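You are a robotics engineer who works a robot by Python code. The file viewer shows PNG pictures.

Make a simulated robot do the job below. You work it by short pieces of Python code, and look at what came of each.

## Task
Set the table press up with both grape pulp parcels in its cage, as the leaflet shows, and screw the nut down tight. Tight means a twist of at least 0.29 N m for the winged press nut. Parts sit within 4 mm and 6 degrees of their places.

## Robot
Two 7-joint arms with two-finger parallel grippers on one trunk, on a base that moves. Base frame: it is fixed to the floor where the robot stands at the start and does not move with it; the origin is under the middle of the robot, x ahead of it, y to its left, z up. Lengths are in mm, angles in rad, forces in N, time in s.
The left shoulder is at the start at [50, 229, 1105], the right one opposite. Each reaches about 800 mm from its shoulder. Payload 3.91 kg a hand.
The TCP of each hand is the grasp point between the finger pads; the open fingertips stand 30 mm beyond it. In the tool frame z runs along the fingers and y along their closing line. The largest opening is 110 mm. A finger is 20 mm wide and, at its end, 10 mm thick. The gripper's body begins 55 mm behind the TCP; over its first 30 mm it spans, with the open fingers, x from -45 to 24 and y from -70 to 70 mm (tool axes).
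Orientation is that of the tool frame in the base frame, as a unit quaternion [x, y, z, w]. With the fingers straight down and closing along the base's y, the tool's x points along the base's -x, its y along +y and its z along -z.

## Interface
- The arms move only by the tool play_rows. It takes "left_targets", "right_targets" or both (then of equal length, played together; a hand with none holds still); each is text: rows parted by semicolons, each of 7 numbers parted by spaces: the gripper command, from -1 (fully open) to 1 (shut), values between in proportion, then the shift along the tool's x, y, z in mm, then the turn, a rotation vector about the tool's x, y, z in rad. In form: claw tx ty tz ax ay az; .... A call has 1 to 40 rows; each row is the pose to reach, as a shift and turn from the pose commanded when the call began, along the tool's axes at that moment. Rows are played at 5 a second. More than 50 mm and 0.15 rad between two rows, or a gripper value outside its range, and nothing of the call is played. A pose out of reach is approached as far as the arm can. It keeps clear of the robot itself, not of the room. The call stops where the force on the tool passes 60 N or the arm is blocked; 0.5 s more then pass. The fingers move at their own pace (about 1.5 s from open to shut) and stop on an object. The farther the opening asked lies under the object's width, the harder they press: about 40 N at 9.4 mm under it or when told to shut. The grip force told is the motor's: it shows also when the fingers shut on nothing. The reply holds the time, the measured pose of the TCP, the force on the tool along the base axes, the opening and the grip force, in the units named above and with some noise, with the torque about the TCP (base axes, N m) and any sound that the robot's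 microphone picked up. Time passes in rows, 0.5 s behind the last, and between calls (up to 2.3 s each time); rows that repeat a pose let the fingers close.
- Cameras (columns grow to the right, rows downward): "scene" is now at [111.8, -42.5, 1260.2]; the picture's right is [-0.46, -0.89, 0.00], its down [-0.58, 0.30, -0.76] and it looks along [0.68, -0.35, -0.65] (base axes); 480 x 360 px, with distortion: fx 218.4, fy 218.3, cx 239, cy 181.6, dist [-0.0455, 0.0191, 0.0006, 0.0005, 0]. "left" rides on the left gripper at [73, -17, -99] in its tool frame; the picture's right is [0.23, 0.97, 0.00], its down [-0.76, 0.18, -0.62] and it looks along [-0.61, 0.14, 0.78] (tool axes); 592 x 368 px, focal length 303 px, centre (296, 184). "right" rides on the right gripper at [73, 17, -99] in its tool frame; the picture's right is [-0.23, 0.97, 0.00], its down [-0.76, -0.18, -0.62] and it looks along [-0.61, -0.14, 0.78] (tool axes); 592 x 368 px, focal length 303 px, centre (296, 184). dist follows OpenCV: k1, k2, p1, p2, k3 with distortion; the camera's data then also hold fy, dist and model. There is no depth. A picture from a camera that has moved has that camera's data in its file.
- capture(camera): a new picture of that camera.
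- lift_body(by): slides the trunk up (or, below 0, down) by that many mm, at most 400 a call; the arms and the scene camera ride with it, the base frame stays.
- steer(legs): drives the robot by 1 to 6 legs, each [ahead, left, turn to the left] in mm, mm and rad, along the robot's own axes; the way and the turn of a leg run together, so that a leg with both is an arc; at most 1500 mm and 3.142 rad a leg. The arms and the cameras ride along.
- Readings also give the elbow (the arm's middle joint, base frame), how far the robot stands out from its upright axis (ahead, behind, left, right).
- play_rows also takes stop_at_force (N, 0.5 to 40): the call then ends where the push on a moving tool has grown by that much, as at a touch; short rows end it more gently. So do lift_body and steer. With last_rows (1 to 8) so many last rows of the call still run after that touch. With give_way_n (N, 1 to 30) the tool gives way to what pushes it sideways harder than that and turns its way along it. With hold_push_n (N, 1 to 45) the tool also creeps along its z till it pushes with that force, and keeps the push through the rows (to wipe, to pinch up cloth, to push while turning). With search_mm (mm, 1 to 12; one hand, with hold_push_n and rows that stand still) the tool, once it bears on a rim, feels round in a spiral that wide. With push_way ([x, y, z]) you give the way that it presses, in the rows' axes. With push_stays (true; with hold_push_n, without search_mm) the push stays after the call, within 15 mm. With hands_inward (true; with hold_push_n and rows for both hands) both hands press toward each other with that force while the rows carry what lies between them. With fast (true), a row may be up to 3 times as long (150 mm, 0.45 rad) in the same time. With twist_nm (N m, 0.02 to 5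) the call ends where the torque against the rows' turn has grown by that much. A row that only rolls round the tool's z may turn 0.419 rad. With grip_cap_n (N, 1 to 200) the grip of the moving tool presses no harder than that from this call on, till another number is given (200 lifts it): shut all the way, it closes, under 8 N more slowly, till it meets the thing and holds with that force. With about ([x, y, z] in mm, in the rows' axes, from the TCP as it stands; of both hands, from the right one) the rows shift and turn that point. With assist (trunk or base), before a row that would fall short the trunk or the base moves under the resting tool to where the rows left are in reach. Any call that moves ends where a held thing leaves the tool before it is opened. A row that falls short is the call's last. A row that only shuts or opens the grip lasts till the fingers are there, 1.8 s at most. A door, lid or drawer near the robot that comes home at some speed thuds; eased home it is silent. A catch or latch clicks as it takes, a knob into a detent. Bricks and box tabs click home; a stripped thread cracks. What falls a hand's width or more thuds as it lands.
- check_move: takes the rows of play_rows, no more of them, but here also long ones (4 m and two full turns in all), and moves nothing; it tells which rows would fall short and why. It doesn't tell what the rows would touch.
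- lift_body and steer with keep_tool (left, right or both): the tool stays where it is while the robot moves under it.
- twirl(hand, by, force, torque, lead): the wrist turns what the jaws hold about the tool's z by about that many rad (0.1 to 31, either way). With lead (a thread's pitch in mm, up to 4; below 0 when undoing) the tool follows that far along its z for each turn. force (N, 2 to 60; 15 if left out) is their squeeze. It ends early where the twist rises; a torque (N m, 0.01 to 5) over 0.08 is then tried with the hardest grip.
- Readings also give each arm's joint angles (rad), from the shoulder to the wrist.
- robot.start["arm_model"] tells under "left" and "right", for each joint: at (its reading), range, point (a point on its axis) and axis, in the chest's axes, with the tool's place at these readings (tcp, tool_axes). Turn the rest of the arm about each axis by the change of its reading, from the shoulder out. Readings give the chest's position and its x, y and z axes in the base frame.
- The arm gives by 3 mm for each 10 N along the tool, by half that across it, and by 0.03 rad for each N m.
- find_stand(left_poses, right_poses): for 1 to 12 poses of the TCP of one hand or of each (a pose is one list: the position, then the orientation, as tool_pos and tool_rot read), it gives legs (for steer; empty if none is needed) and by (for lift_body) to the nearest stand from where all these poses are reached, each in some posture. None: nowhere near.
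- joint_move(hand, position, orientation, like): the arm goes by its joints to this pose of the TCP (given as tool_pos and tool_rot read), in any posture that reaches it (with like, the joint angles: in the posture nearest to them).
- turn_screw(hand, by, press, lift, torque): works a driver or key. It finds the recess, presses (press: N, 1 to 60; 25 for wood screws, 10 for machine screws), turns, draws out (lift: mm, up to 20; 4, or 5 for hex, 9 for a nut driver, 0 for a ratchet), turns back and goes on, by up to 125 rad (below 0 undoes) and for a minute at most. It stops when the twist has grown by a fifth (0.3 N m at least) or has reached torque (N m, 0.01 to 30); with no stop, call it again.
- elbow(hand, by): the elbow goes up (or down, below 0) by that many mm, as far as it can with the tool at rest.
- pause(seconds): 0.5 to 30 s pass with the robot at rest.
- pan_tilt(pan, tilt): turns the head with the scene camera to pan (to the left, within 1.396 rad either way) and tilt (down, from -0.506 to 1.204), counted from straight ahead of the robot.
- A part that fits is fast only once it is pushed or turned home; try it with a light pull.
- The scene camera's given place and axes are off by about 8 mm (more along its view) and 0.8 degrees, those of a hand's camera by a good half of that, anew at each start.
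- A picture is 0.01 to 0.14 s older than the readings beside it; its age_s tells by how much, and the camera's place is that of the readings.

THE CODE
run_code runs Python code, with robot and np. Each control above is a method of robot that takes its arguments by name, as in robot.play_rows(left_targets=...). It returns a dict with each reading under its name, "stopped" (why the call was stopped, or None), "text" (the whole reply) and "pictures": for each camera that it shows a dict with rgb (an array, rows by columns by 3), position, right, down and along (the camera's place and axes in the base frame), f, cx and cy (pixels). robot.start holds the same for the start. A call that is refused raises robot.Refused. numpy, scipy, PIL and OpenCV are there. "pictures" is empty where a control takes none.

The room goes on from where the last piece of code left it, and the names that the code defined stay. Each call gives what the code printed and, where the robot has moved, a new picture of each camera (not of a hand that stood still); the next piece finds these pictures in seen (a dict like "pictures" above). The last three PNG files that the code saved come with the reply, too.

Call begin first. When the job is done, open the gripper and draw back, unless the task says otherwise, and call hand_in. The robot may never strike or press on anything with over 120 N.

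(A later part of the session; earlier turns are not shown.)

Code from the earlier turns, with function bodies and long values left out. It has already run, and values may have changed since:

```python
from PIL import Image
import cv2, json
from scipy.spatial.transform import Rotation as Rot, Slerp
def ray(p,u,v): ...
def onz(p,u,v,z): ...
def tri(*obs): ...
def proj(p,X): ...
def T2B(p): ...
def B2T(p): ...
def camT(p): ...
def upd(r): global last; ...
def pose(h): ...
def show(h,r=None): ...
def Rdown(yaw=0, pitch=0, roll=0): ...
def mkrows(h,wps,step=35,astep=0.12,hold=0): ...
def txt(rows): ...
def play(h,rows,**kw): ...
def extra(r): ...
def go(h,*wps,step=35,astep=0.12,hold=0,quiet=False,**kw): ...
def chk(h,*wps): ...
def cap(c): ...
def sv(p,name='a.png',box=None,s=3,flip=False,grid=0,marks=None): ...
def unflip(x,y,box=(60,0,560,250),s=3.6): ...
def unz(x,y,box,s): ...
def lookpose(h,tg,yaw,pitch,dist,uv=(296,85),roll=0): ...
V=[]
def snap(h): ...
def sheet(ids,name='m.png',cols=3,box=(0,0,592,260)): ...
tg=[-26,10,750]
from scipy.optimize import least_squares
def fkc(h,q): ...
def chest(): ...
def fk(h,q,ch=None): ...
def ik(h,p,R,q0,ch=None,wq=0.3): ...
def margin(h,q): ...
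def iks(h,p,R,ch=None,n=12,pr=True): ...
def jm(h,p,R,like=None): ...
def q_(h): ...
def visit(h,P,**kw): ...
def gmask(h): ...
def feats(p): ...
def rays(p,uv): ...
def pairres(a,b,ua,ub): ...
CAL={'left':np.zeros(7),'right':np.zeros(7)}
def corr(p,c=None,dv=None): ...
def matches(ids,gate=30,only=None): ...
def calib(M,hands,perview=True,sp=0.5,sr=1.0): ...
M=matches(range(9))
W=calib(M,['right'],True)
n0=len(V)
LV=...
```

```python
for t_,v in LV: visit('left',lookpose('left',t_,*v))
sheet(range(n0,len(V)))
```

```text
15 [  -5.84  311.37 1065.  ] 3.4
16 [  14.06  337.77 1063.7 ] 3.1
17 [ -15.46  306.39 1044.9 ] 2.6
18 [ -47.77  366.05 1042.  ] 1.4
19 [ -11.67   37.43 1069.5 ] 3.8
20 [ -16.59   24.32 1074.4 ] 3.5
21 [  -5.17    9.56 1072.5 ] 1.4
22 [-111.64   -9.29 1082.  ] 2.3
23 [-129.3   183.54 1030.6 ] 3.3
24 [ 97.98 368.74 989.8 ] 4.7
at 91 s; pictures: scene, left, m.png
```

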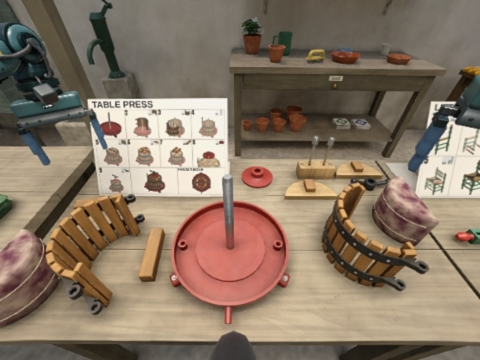

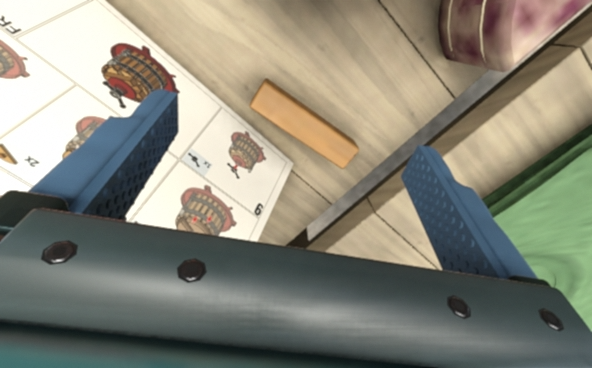

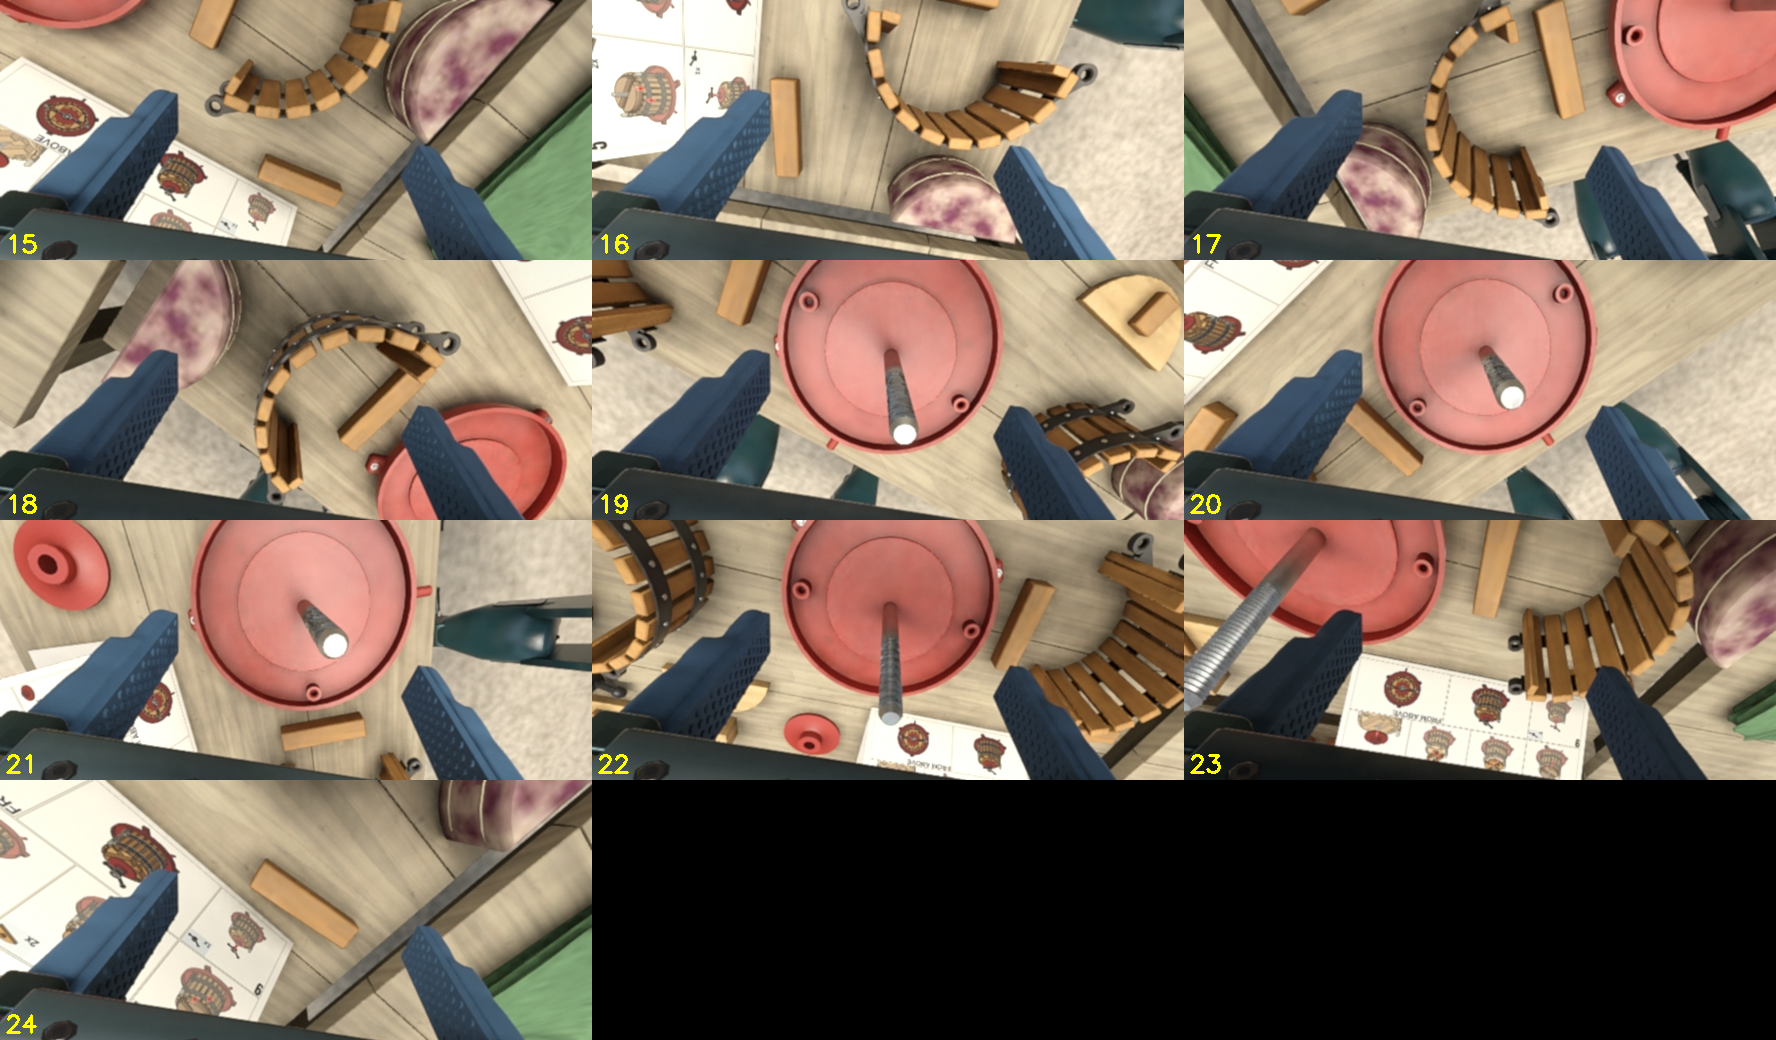

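```python
import time; t0=time.time()
M=matches(range(len(V)))
print(len(M),time.time()-t0)
rs=np.random.RandomState(0)
M2=[]
for i,j,a,b in M:
    k=rs.permutation(len(a))[:25]; M2.append((i,j,a[k],b[k]))
W=calib(M2,['right','left'],False); print(time.time()-t0)
```

```text
156 72.95768642425537
right [ 4.44  2.09  3.12  6.9  11.63  0.28 -0.15] +- [0.18 0.29 0.41 0.56 0.37 0.26 0.31]
left [-2.77  0.03  6.46  2.11  0.29  1.71 -0.64] +- [0.21 0.28 0.55 0.63 0.4  0.29 0.37]
med res px 0.71324863982504
84.50753021240234
at 91 s; pictures: none, as the robot has not moved
```

```python
from scipy.sparse import lil_matrix
def calib2(M,hands,sp=0.5,sr=1.2,it=12,fixed=None):
    ids=sorted({m[0] for m in M}|{m[1] for m in M}); nh=len(hands); ix={i:k for k,i in enumerate(ids)}
    x=np.r_[np.concatenate([CAL[h] for h in hands]) if hands else [],np.concatenate([V[i].get('dv',np.zeros(6)) for i in ids])]
    def view(i,x):
        h=V[i]['h']; c=x[7*hands.index(h):7*hands.index(h)+7] if h in hands else CAL[h]
        return corr(V[i],c,x[7*nh+6*ix[i]:7*nh+6*ix[i]+6])
    def idx(i):
        h=V[i]['h']; return ([*range(7*hands.index(h),7*hands.index(h)+7)] if h in hands else [])+[*range(7*nh+6*ix[i],7*nh+6*ix[i]+6)]
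    pri=np.r_[np.tile([6,6,6,12,12,12,0.5],nh),np.tile([sp]*3+[sr]*3,len(ids))]
    def res(a,b,ua,ub):
        e,X,t=pairres(a,b,ua,ub); return e/(np.abs(t)/303)
    for k in range(it):
        W={i:view(i,x) for i in ids}; D={}
        for i in ids:
            D[i]=[]
            for n in idx(i):
                y=x.copy(); y[n]+=0.01; D[i].append(view(i,y))
        Hh=np.diag(1/pri**2); g=x/pri**2; allr=[]; sc=max(0.5,2*0.6**k)
        for i,j,ua,ub in M:
            r=res(W[i],W[j],ua,ub); J=np.zeros((len(r),len(x)))
            for n,d in zip(idx(i),D[i]): J[:,n]+=(res(d,W[j],ua,ub)-r)/.01
            for n,d in zip(idx(j),D[j]): J[:,n]+=(res(W[i],d,ua,ub)-r)/.01
            w=1/(sc**2+r*r); Hh+=J.T@(J*w[:,None]); g+=J.T@(w*r); allr.append(abs(r))
        x=x-np.linalg.solve(Hh,g)
    sd=np.sqrt(np.diag(np.linalg.inv(Hh)))
    for k,h in enumerate(hands): CAL[h]=x[7*k:7*k+7].copy(); print(h,CAL[h],'+-',sd[7*k:7*k+7])
    for i in ids: V[i]['dv']=x[7*nh+6*ix[i]:7*nh+6*ix[i]+6].copy()
    print('med',np.median(np.concatenate(allr)),'view rms',np.sqrt((x[7*nh:].reshape(-1,6)**2).mean(0)))
def C(i): return corr(V[i],None,V[i].get('dv'))
t0=time.time(); calib2(M2,['right','left']); print(time.time()-t0)
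for p in V: print(p['id'],p['dv'],p['tR'].T@(p['position']-p['tp']))
zs=np.concatenate([pairres(C(i),C(j),a,b)[1][:,2] for i,j,a,b in M]); zs=zs[(zs>730)&(zs<755)]; print(np.percentile(zs,[25,50,75]))
```

```text
right [ 5.27  0.11  2.22  2.82 10.31  1.03  0.22] +- [0.23 0.56 0.74 0.66 0.62 0.65 0.31]
left [-1.59  0.66  5.77  4.03 -1.69  0.9  -0.09] +- [0.31 0.54 0.9  0.81 0.74 0.74 0.38]
med 0.25488652271771434 view rms [0.43 0.29 0.31 0.57 1.06 0.77]
19.325708866119385
0 [ 0.16  0.11  0.14  0.47  1.37 -0.43] [ 72.87  16.85 -98.  ]
1 [-0.04 -0.15 -0.09 -0.55  0.01  0.98] [ 71.6   16.49 -97.2 ]
2 [-0.58 -0.21 -0.42 -0.04 -0.79  0.11] [ 73.57  17.37 -99.47]
3 [ 0.61  0.35 -0.14 -0.56 -0.95 -1.55] [ 72.39  17.62 -98.82]
4 [ 0.15 -0.19  0.4   0.32  0.63 -0.05] [ 72.19  17.86 -97.51]
5 [ 0.6  -0.36  0.28  0.16 -1.21 -0.91] [ 72.98  17.34 -97.36]
6 [-0.57  0.06  0.1  -0.04  1.73 -0.06] [ 73.02  17.49 -97.66]
7 [-0.05  0.1  -0.33  0.42 -0.12 -0.04] [ 72.64  17.   -98.47]
8 [-0.34 -0.1  -0.12 -0.08  1.65  0.39] [ 72.2   17.84 -99.15]
9 [-0.8  -0.31 -0.14 -1.46  0.99  0.47] [ 72.38  17.91 -98.58]
10 [ 0.6  -0.08  0.52 -0.12 -0.68 -0.01] [ 74.39  16.92 -98.06]
11 [ 0.94  0.32  0.06  0.43 -1.89  0.81] [ 76.36  16.27 -99.29]
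12 [ 0.07  0.32 -0.01  0.58 -0.49  0.18] [ 73.16  16.02 -97.11]
13 [ 0.15  0.38 -0.23  0.99 -0.78 -1.11] [ 72.65  17.41 -98.38]
14 [ 0.05  0.81  0.24  1.34 -0.63  1.97] [ 73.45  15.81 -98.82]
15 [ 0.06  0.21  0.15  0.47 -0.22 -0.56] [ 74.25 -18.99 -97.73]
16 [ 0.26 -0.19 -0.26 -0.47 -0.49 -0.88] [ 73.38 -17.72 -99.46]
17 [ 0.51  0.02  0.31  0.3  -0.81 -0.64] [ 72.88 -16.77 -97.88]
18 [-0.67 -0.48 -0.01 -0.68  0.81  0.16] [ 75.49 -17.18 -97.49]
19 [-0.37 -0.1   0.16  0.31  0.49  0.57] [ 74.42 -16.14 -97.87]
20 [-0.24 -0.33 -0.39 -0.23  0.58  0.9 ] [ 73.75 -18.44 -98.99]
21 [-0.09 -0.08  0.08  0.16  0.7  -1.01] [ 72.66 -15.69 -97.86]
22 [ 0.03  0.09  0.64  0.28 -1.56  0.47] [ 72.74 -17.16 -97.59]
23 [-0.45 -0.3  -0.74 -0.55  2.43  0.2 ] [  71.07  -15.25 -100.56]
24 [-0.    0.08 -0.18 -0.25 -0.11  0.54] [ 74.21 -17.83 -99.01]
[737.78 739.33 741.06]
at 91 s; pictures: none, as the robot has not moved
```

```python
r=robot.capture(camera='left'); print(r.keys()); print(r['text'])
for k in range(5):
    r=robot.capture(camera='left'); p=r['pictures']['left']; print(p['position'],np.round(p['along']*1000,1),r.get('left_tool_pos'),r.get('left_tool_rot'))
for k in range(4):
    r=robot.pause(seconds=0.5); print(r['left_tool_pos'],r['left_tool_rot'],r['right_tool_pos'],r['chest position'])
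upd(r)
sv(V[3],'a.png',(160,0,420,210),6,grid=20)
sv(V[2],'b.png',(160,0,420,210),6,grid=20)
```

```text
dict_keys(['stopped', 'text', 'taken', 'pictures'])
taken
[ 780.1 -150.  1100.9] [ 417.1  227.5 -880. ] None None
[ 780.1 -150.  1100.9] [ 417.1  227.5 -880. ] None None
[ 780.1 -150.  1100.9] [ 417.1  227.5 -880. ] None None
[ 780.1 -150.  1100.9] [ 417.1  227.5 -880. ] None None
[ 780.1 -150.  1100.9] [ 417.1  227.5 -880. ] None None
[830.3, -122.1, 989.8] [-0.104, 0.991, -0.011, -0.089] [425.2, -722.8, 1077.5] [186.4, -304.0, 1113.5]
[830.2, -122.1, 989.9] [-0.103, 0.991, -0.011, -0.089] [425.2, -722.7, 1077.5] [186.4, -304.0, 1113.5]
[830.2, -122.1, 989.9] [-0.104, 0.991, -0.011, -0.089] [425.2, -722.8, 1077.5] [186.4, -304.0, 1113.5]
[830.2, -122.1, 989.9] [-0.103, 0.991, -0.011, -0.089] [425.2, -722.8, 1077.5] [186.4, -304.0, 1113.5]
at 94 s; pictures: scene, a.png, b.png
```

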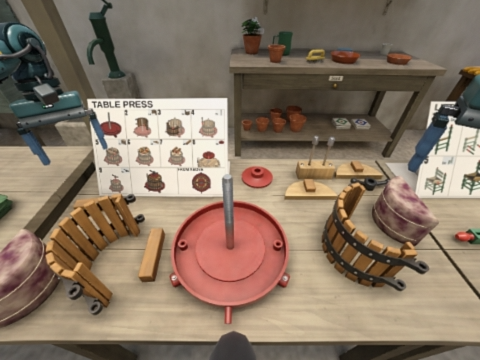

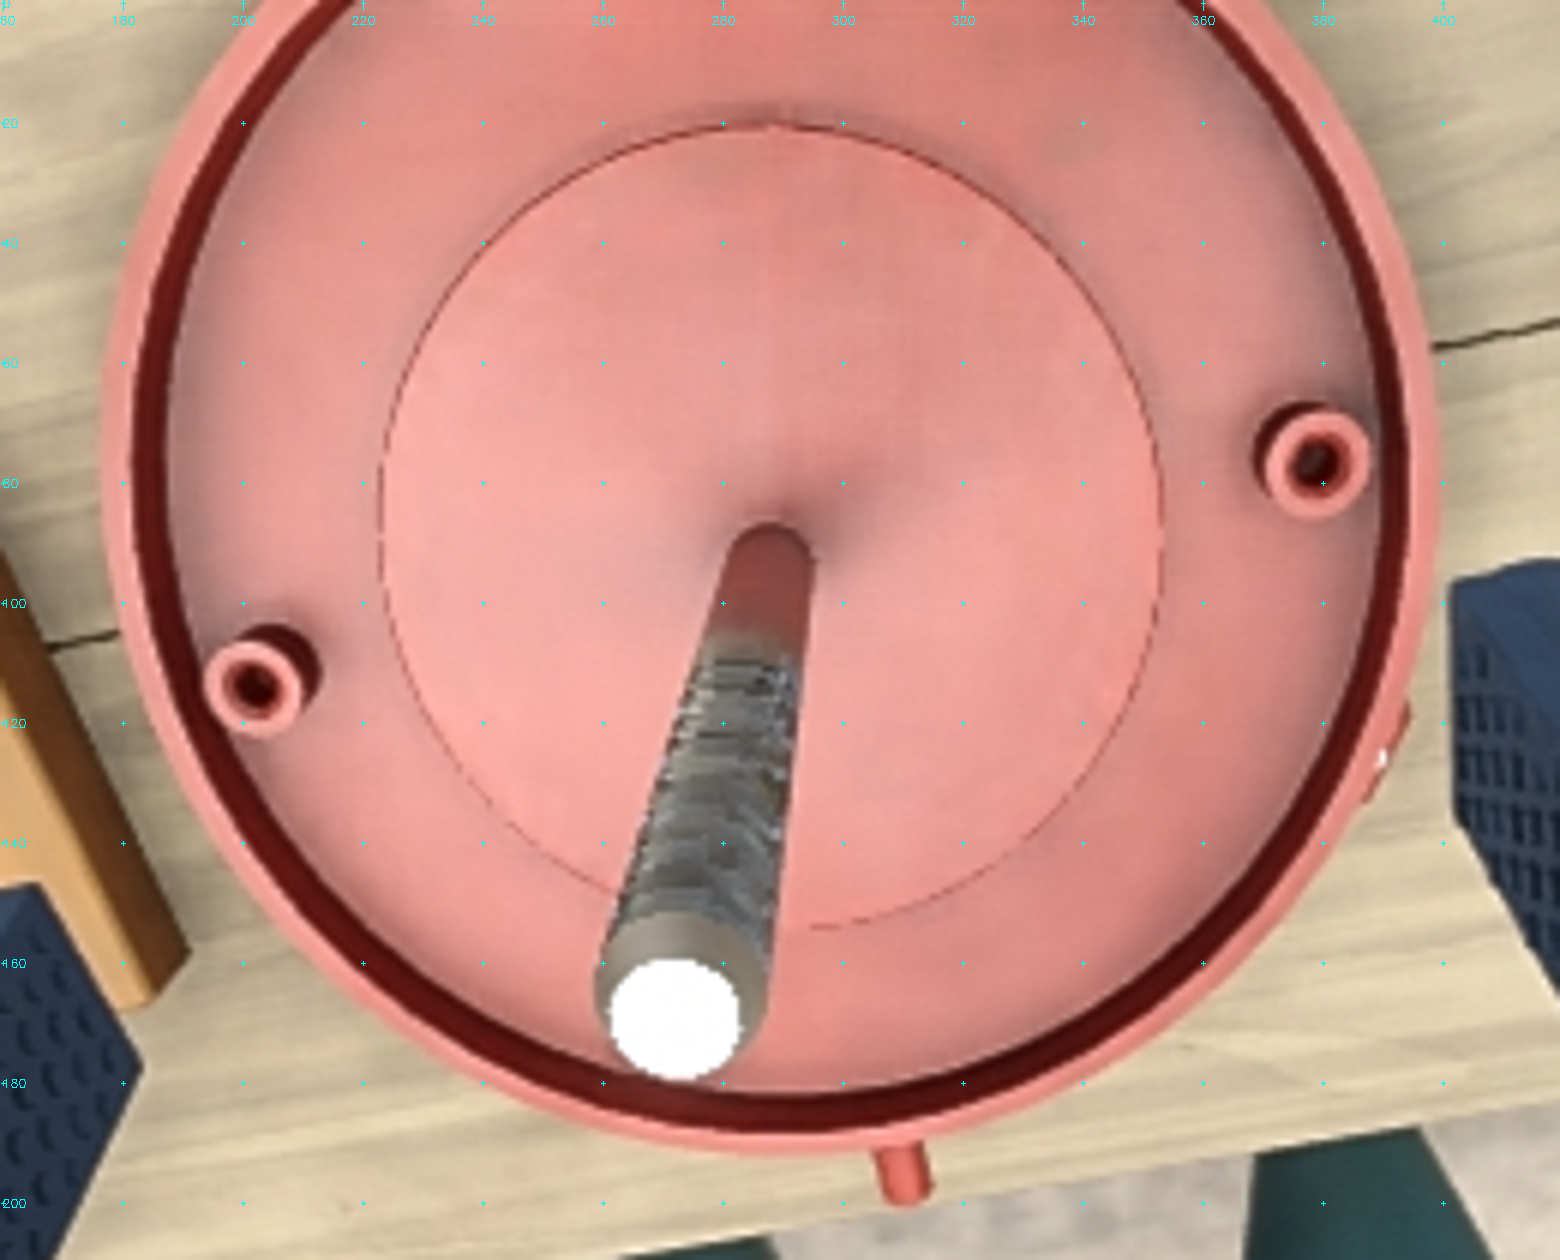

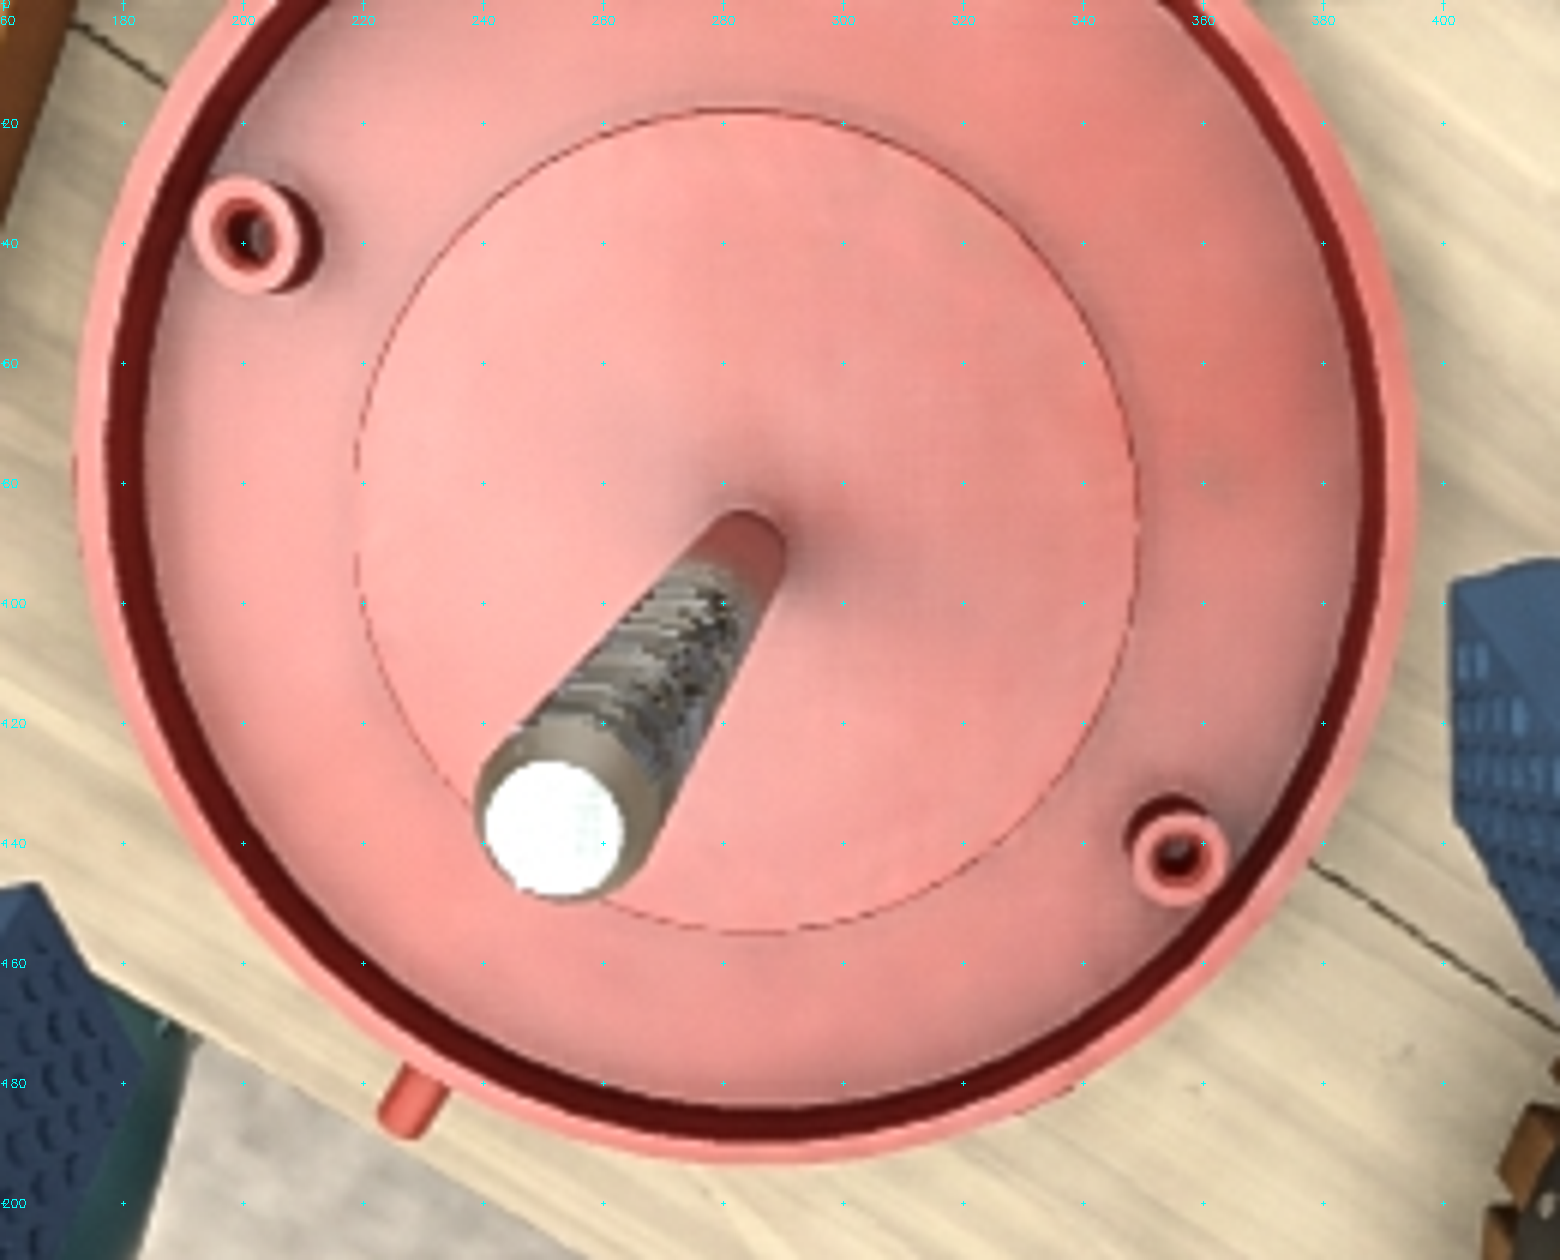

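```python
p=cap('left'); tp,tR=pose('left'); print(tR.T@(p['position']-tp), tp-V[24]['tp'], p['position']-V[24]['position'])
print(np.round(tR.T@np.stack([p['right'],p['down'],p['along']],1),4).tolist())
def T(*obs):
    X,e=tri(*[(C(i),u,v) for i,u,v in obs]); print(X,e); return X
bb=(160,0,420,210)
def blob(i,u,v,r=18,thr=235):
    a=V[i]['rgb'].min(2).astype(float); m=(a>thr).astype(np.uint8)
    n,lab,stt,cen=cv2.connectedComponentsWithStats(m); k=lab[int(v),int(u)]; return (i,*cen[k])
top=T(blob(1,253,133),blob(2,252,138),blob(3,272,169),blob(4,278,163),blob(19,312,172),blob(20,328,137),blob(21,336,125))
sL=T((3,*unz(254,690,bb,6)),(2,*unz(243,233,bb,6)))
sR=T((3,*unz(1318,465,bb,6)),(2,*unz(1180,859,bb,6)))
print((sL+sR)/2,np.linalg.norm(sL-sR),np.degrees(np.arctan2(*(sL-sR)[:2])))
def patches(X,ids,name='a.png',half=20,s=8,cols=5,marks=None):
    ims=[]
    for i in ids:
        c=C(i); u,v=proj(c,X); 
        if not(0<=u<592 and 0<=v<300) or (X-c['position'])@c['along']<0: continue
        u0,v0=int(round(u))-half,int(round(v))-half
        a=np.array(Image.fromarray(V[i]['rgb']).crop((u0,v0,u0+2*half,v0+2*half)).resize((2*half*s,)*2,Image.BICUBIC))
        for uu,vv in np.atleast_2d(proj(c,X if marks is None else marks)):
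            cv2.circle(a,(int(round((uu+.5-u0)*s)),int(round((vv+.5-v0)*s))),2,(0,255,0),-1)
        cv2.putText(a,'%d (%d,%d)'%(i,u0,v0),(3,14),0,0.5,(0,255,255),1); ims.append(a)
    while len(ims)%cols: ims.append(np.zeros_like(ims[0]))
    Image.fromarray(np.vstack([np.hstack(ims[i:i+cols]) for i in range(0,len(ims),cols)])).save(name)
patches(sL,[2,3,4,14,17,19,20,21,22,23],'a.png'); patches(sR,[1,2,3,4,5,6,14,19,20,22],'b.png')
```

```text
[ 72.98 -18.22 -99.  ] [ 0.28 -0.22  0.1 ] [ 0.98 -0.41 -0.5 ]
[[0.2278, -0.7602, -0.6084], [0.9738, 0.1778, 0.1426], [-0.0001, -0.6248, 0.7808]]
[ -32.35    8.9  1000.62] [0.47 0.21 0.44 0.34 0.38 0.69 0.19]
[-32.07 127.69 779.47] [0.23 0.23]
[ -33.71 -107.76  784.04] [0.05 0.05]
[-32.89   9.96 781.75] 235.50085167665435 0.3996707198045137
at 94 s; pictures: a.png, b.png
```

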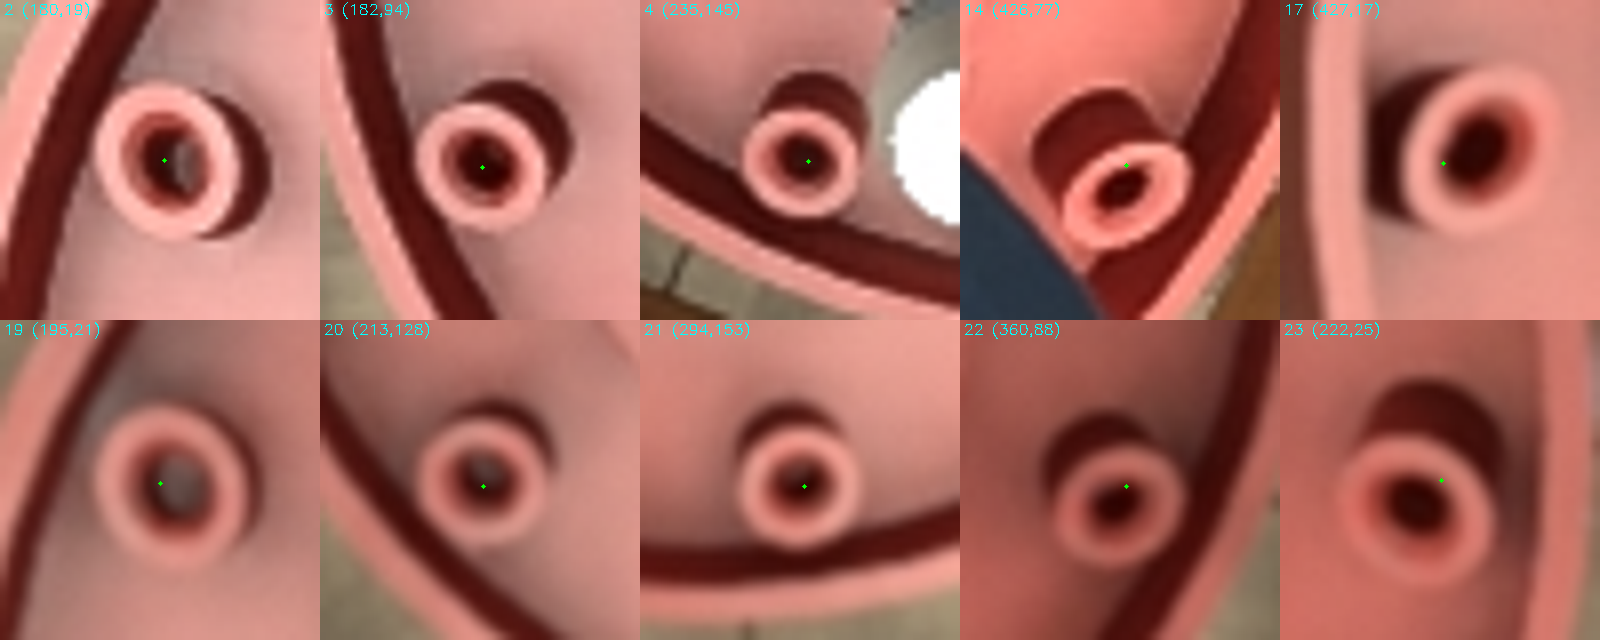

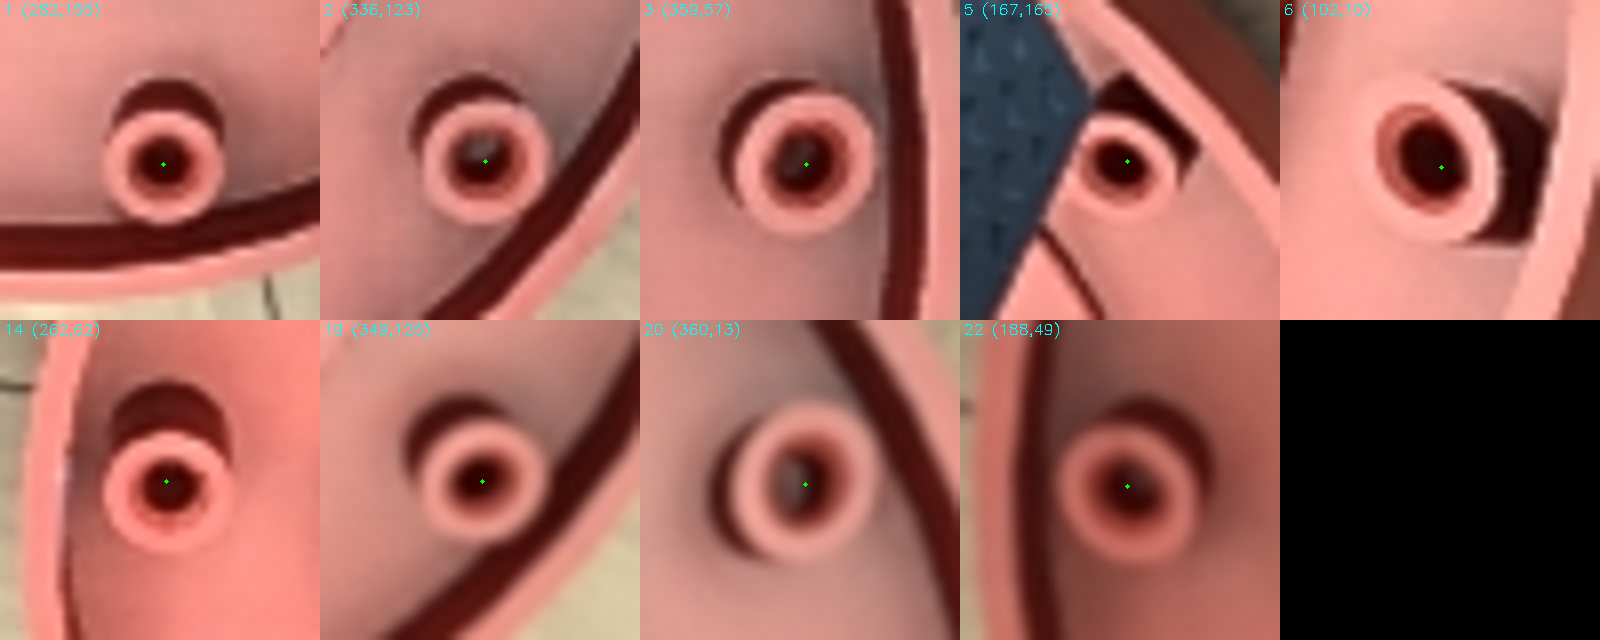

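```python
def refine(X,picks,half=20,s=8,cols=5):
    # picks: {view:(x,y) in the sheet's pixels}
    obs=[]; n=2*half*s
    for i,(x,y) in picks.items():
        u,v=proj(C(i),X); u0,v0=int(round(u))-half,int(round(v))-half
        obs.append((i,u0+(x%n)/s-.5,v0+(y%n)/s-.5))
    return T(*obs)
sL=refine(sL,{2:(168,161),3:(482,167),4:(801,162),14:(1126,195),17:(1480,151),19:(172,487),20:(482,482),21:(799,486),22:(1119,506),23:(1416,510)})
sR=refine(sR,{1:(163,167),2:(485,163),3:(805,163),6:(1424,158),14:(168,492),19:(482,481),20:(803,480),22:(1128,492)})
print((sL+sR)/2,np.linalg.norm(sL-sR),np.degrees(np.arctan2(*(sL-sR)[:2])))
def circ(c,r,z,n=36,a0=0,a1=360):
    a=np.radians(np.linspace(a0,a1,n,endpoint=(a1-a0)!=360)); return np.stack([c[0]+r*np.cos(a),c[1]+r*np.sin(a),np.full(n,z)],1)
def ortho(i,c,z,half=160,s=4):
    p=C(i) if isinstance(i,(int,np.integer)) else i
    n=int(2*half*s); g=(np.arange(n)+.5)/s-half
    X=np.stack(np.broadcast_arrays(c[0]-g[:,None],c[1]-g[None,:],z),-1).reshape(-1,3)
    uv=proj(p,X).reshape(n,n,2).astype(np.float32)
    return cv2.remap(p['rgb'],uv[...,0],uv[...,1],cv2.INTER_CUBIC)
def osheet(ids,c,z,half=160,s=2,name='a.png',cols=3,grid=20,marks=None):
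    ims=[]
    for k,i in enumerate(ids):
        zz=z[k] if np.ndim(z) else z
        a=ortho(i,c,zz,half,s); n=a.shape[0]
        for gx in range(int(np.ceil((c[0]-half)/grid))*grid,int(c[0]+half),grid):
            y=int((c[0]-gx+half)*s); cv2.putText(a,str(gx),(1,y+4),0,0.38,(0,255,255),1)
            for gy in range(int(np.ceil((c[1]-half)/grid))*grid,int(c[1]+half),grid):
                x=int((c[1]-gy+half)*s); cv2.drawMarker(a,(x,y),(0,255,255),cv2.MARKER_CROSS,4,1)
        for gy in range(int(np.ceil((c[1]-half)/grid))*grid,int(c[1]+half),grid):
            x=int((c[1]-gy+half)*s); cv2.putText(a,str(gy),(x-12,10),0,0.38,(0,255,255),1)
        if marks is not None:
            for m in np.atleast_2d(marks): cv2.circle(a,(int((c[1]-m[1]+half)*s),int((c[0]-m[0]+half)*s)),1,(0,255,0),-1)
        cv2.putText(a,'%s z%.0f'%(i if isinstance(i,int) else '',zz),(30,n-8),0,0.6,(255,255,0),2); ims.append(a)
    while len(ims)%cols: ims.append(np.zeros_like(ims[0]))
    Image.fromarray(np.vstack([np.hstack(ims[i:i+cols]) for i in range(0,len(ims),cols)])).save(name)
PC=((sL+sR)/2)[:2]
sv(V[14],'b.png',(250,0,500,180),6,marks=proj(C(14),np.vstack([circ(PC,88,772),circ(PC,142,785)])))
osheet([2,3,14,22,23,5],PC,772,150,2,marks=circ(PC,88,772))
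```

```text
[-30.69 125.26 786.07] [0.2  0.23 0.18 0.72 0.39 0.18 0.27 0.43 0.1  0.1 ]
[ -33.28 -107.1   786.39] [0.39 0.39 0.29 0.43 0.36 0.45 0.61 0.33]
[-31.99   9.08 786.23] 232.3693693924121 0.638924665235645
at 94 s; pictures: b.png, a.png
```

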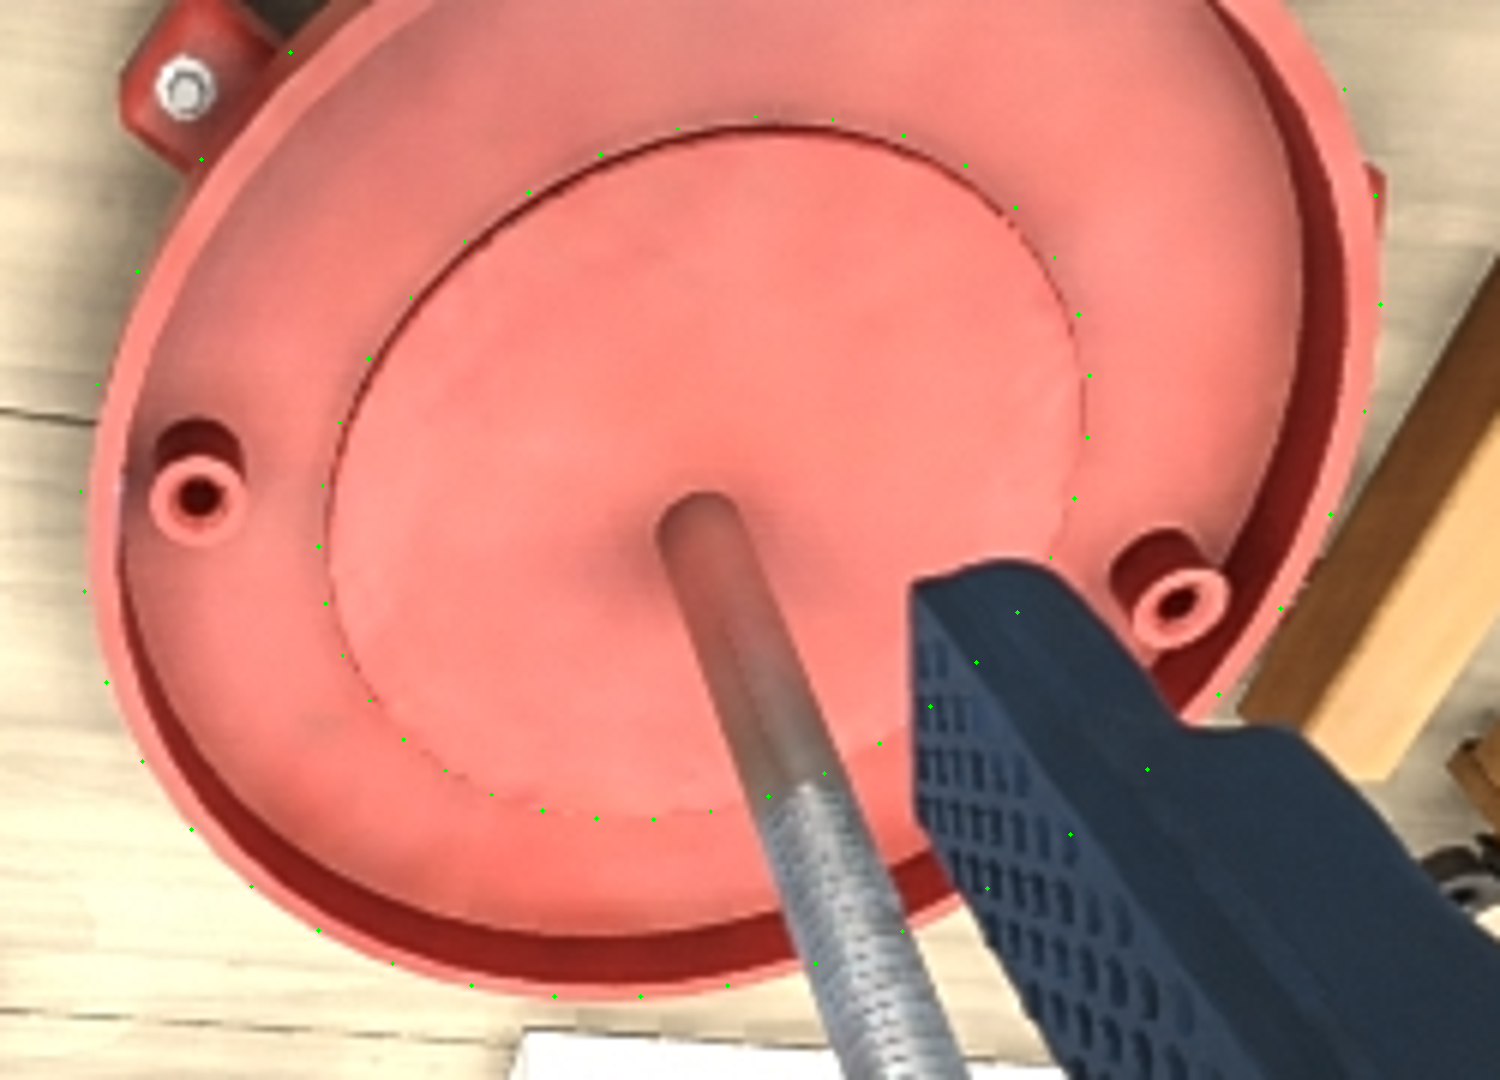

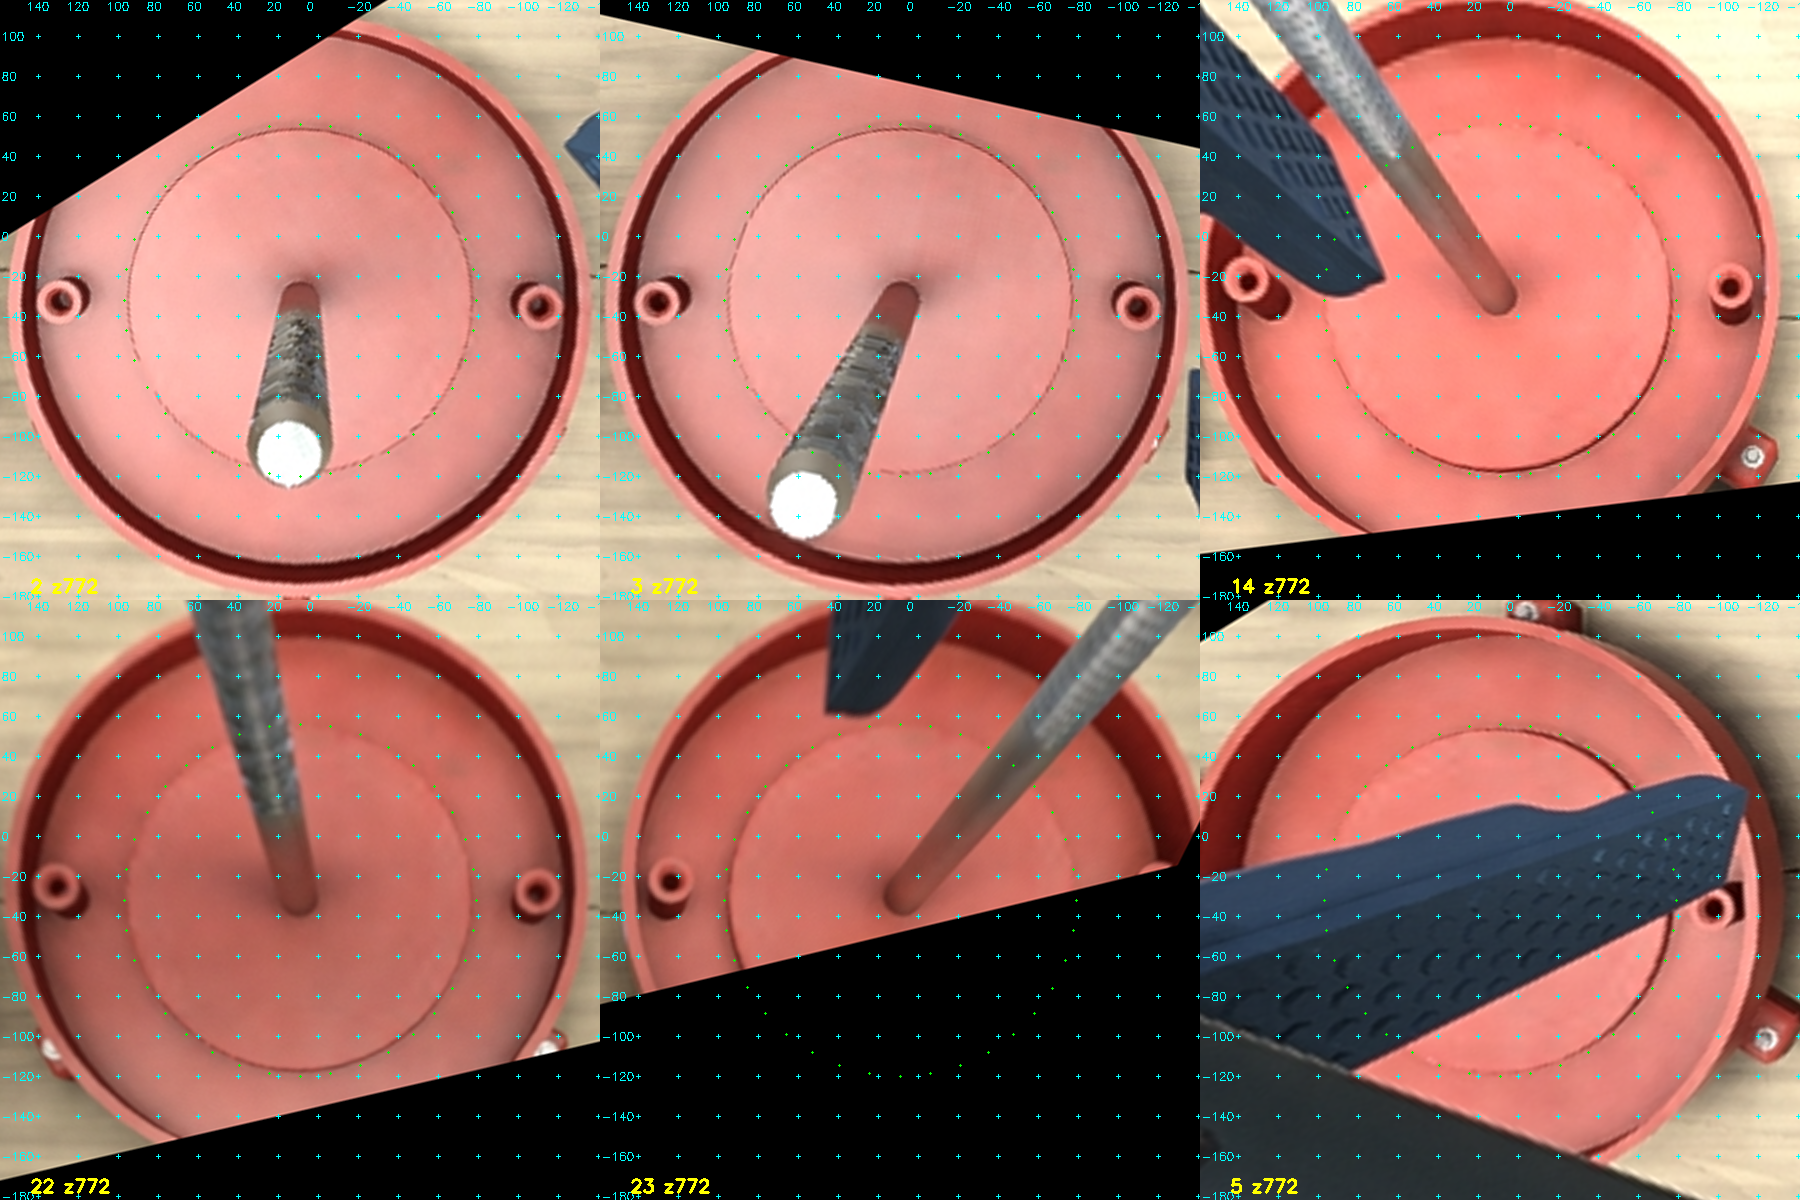

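```python
osheet([5,6,7,8,13,0],(-20,-310),865,150,2,name='a.png')
osheet([15,16,17,18,22,23],(-40,290),865,150,2,name='b.png')
```

```text
at 94 s; pictures: a.png, b.png
```

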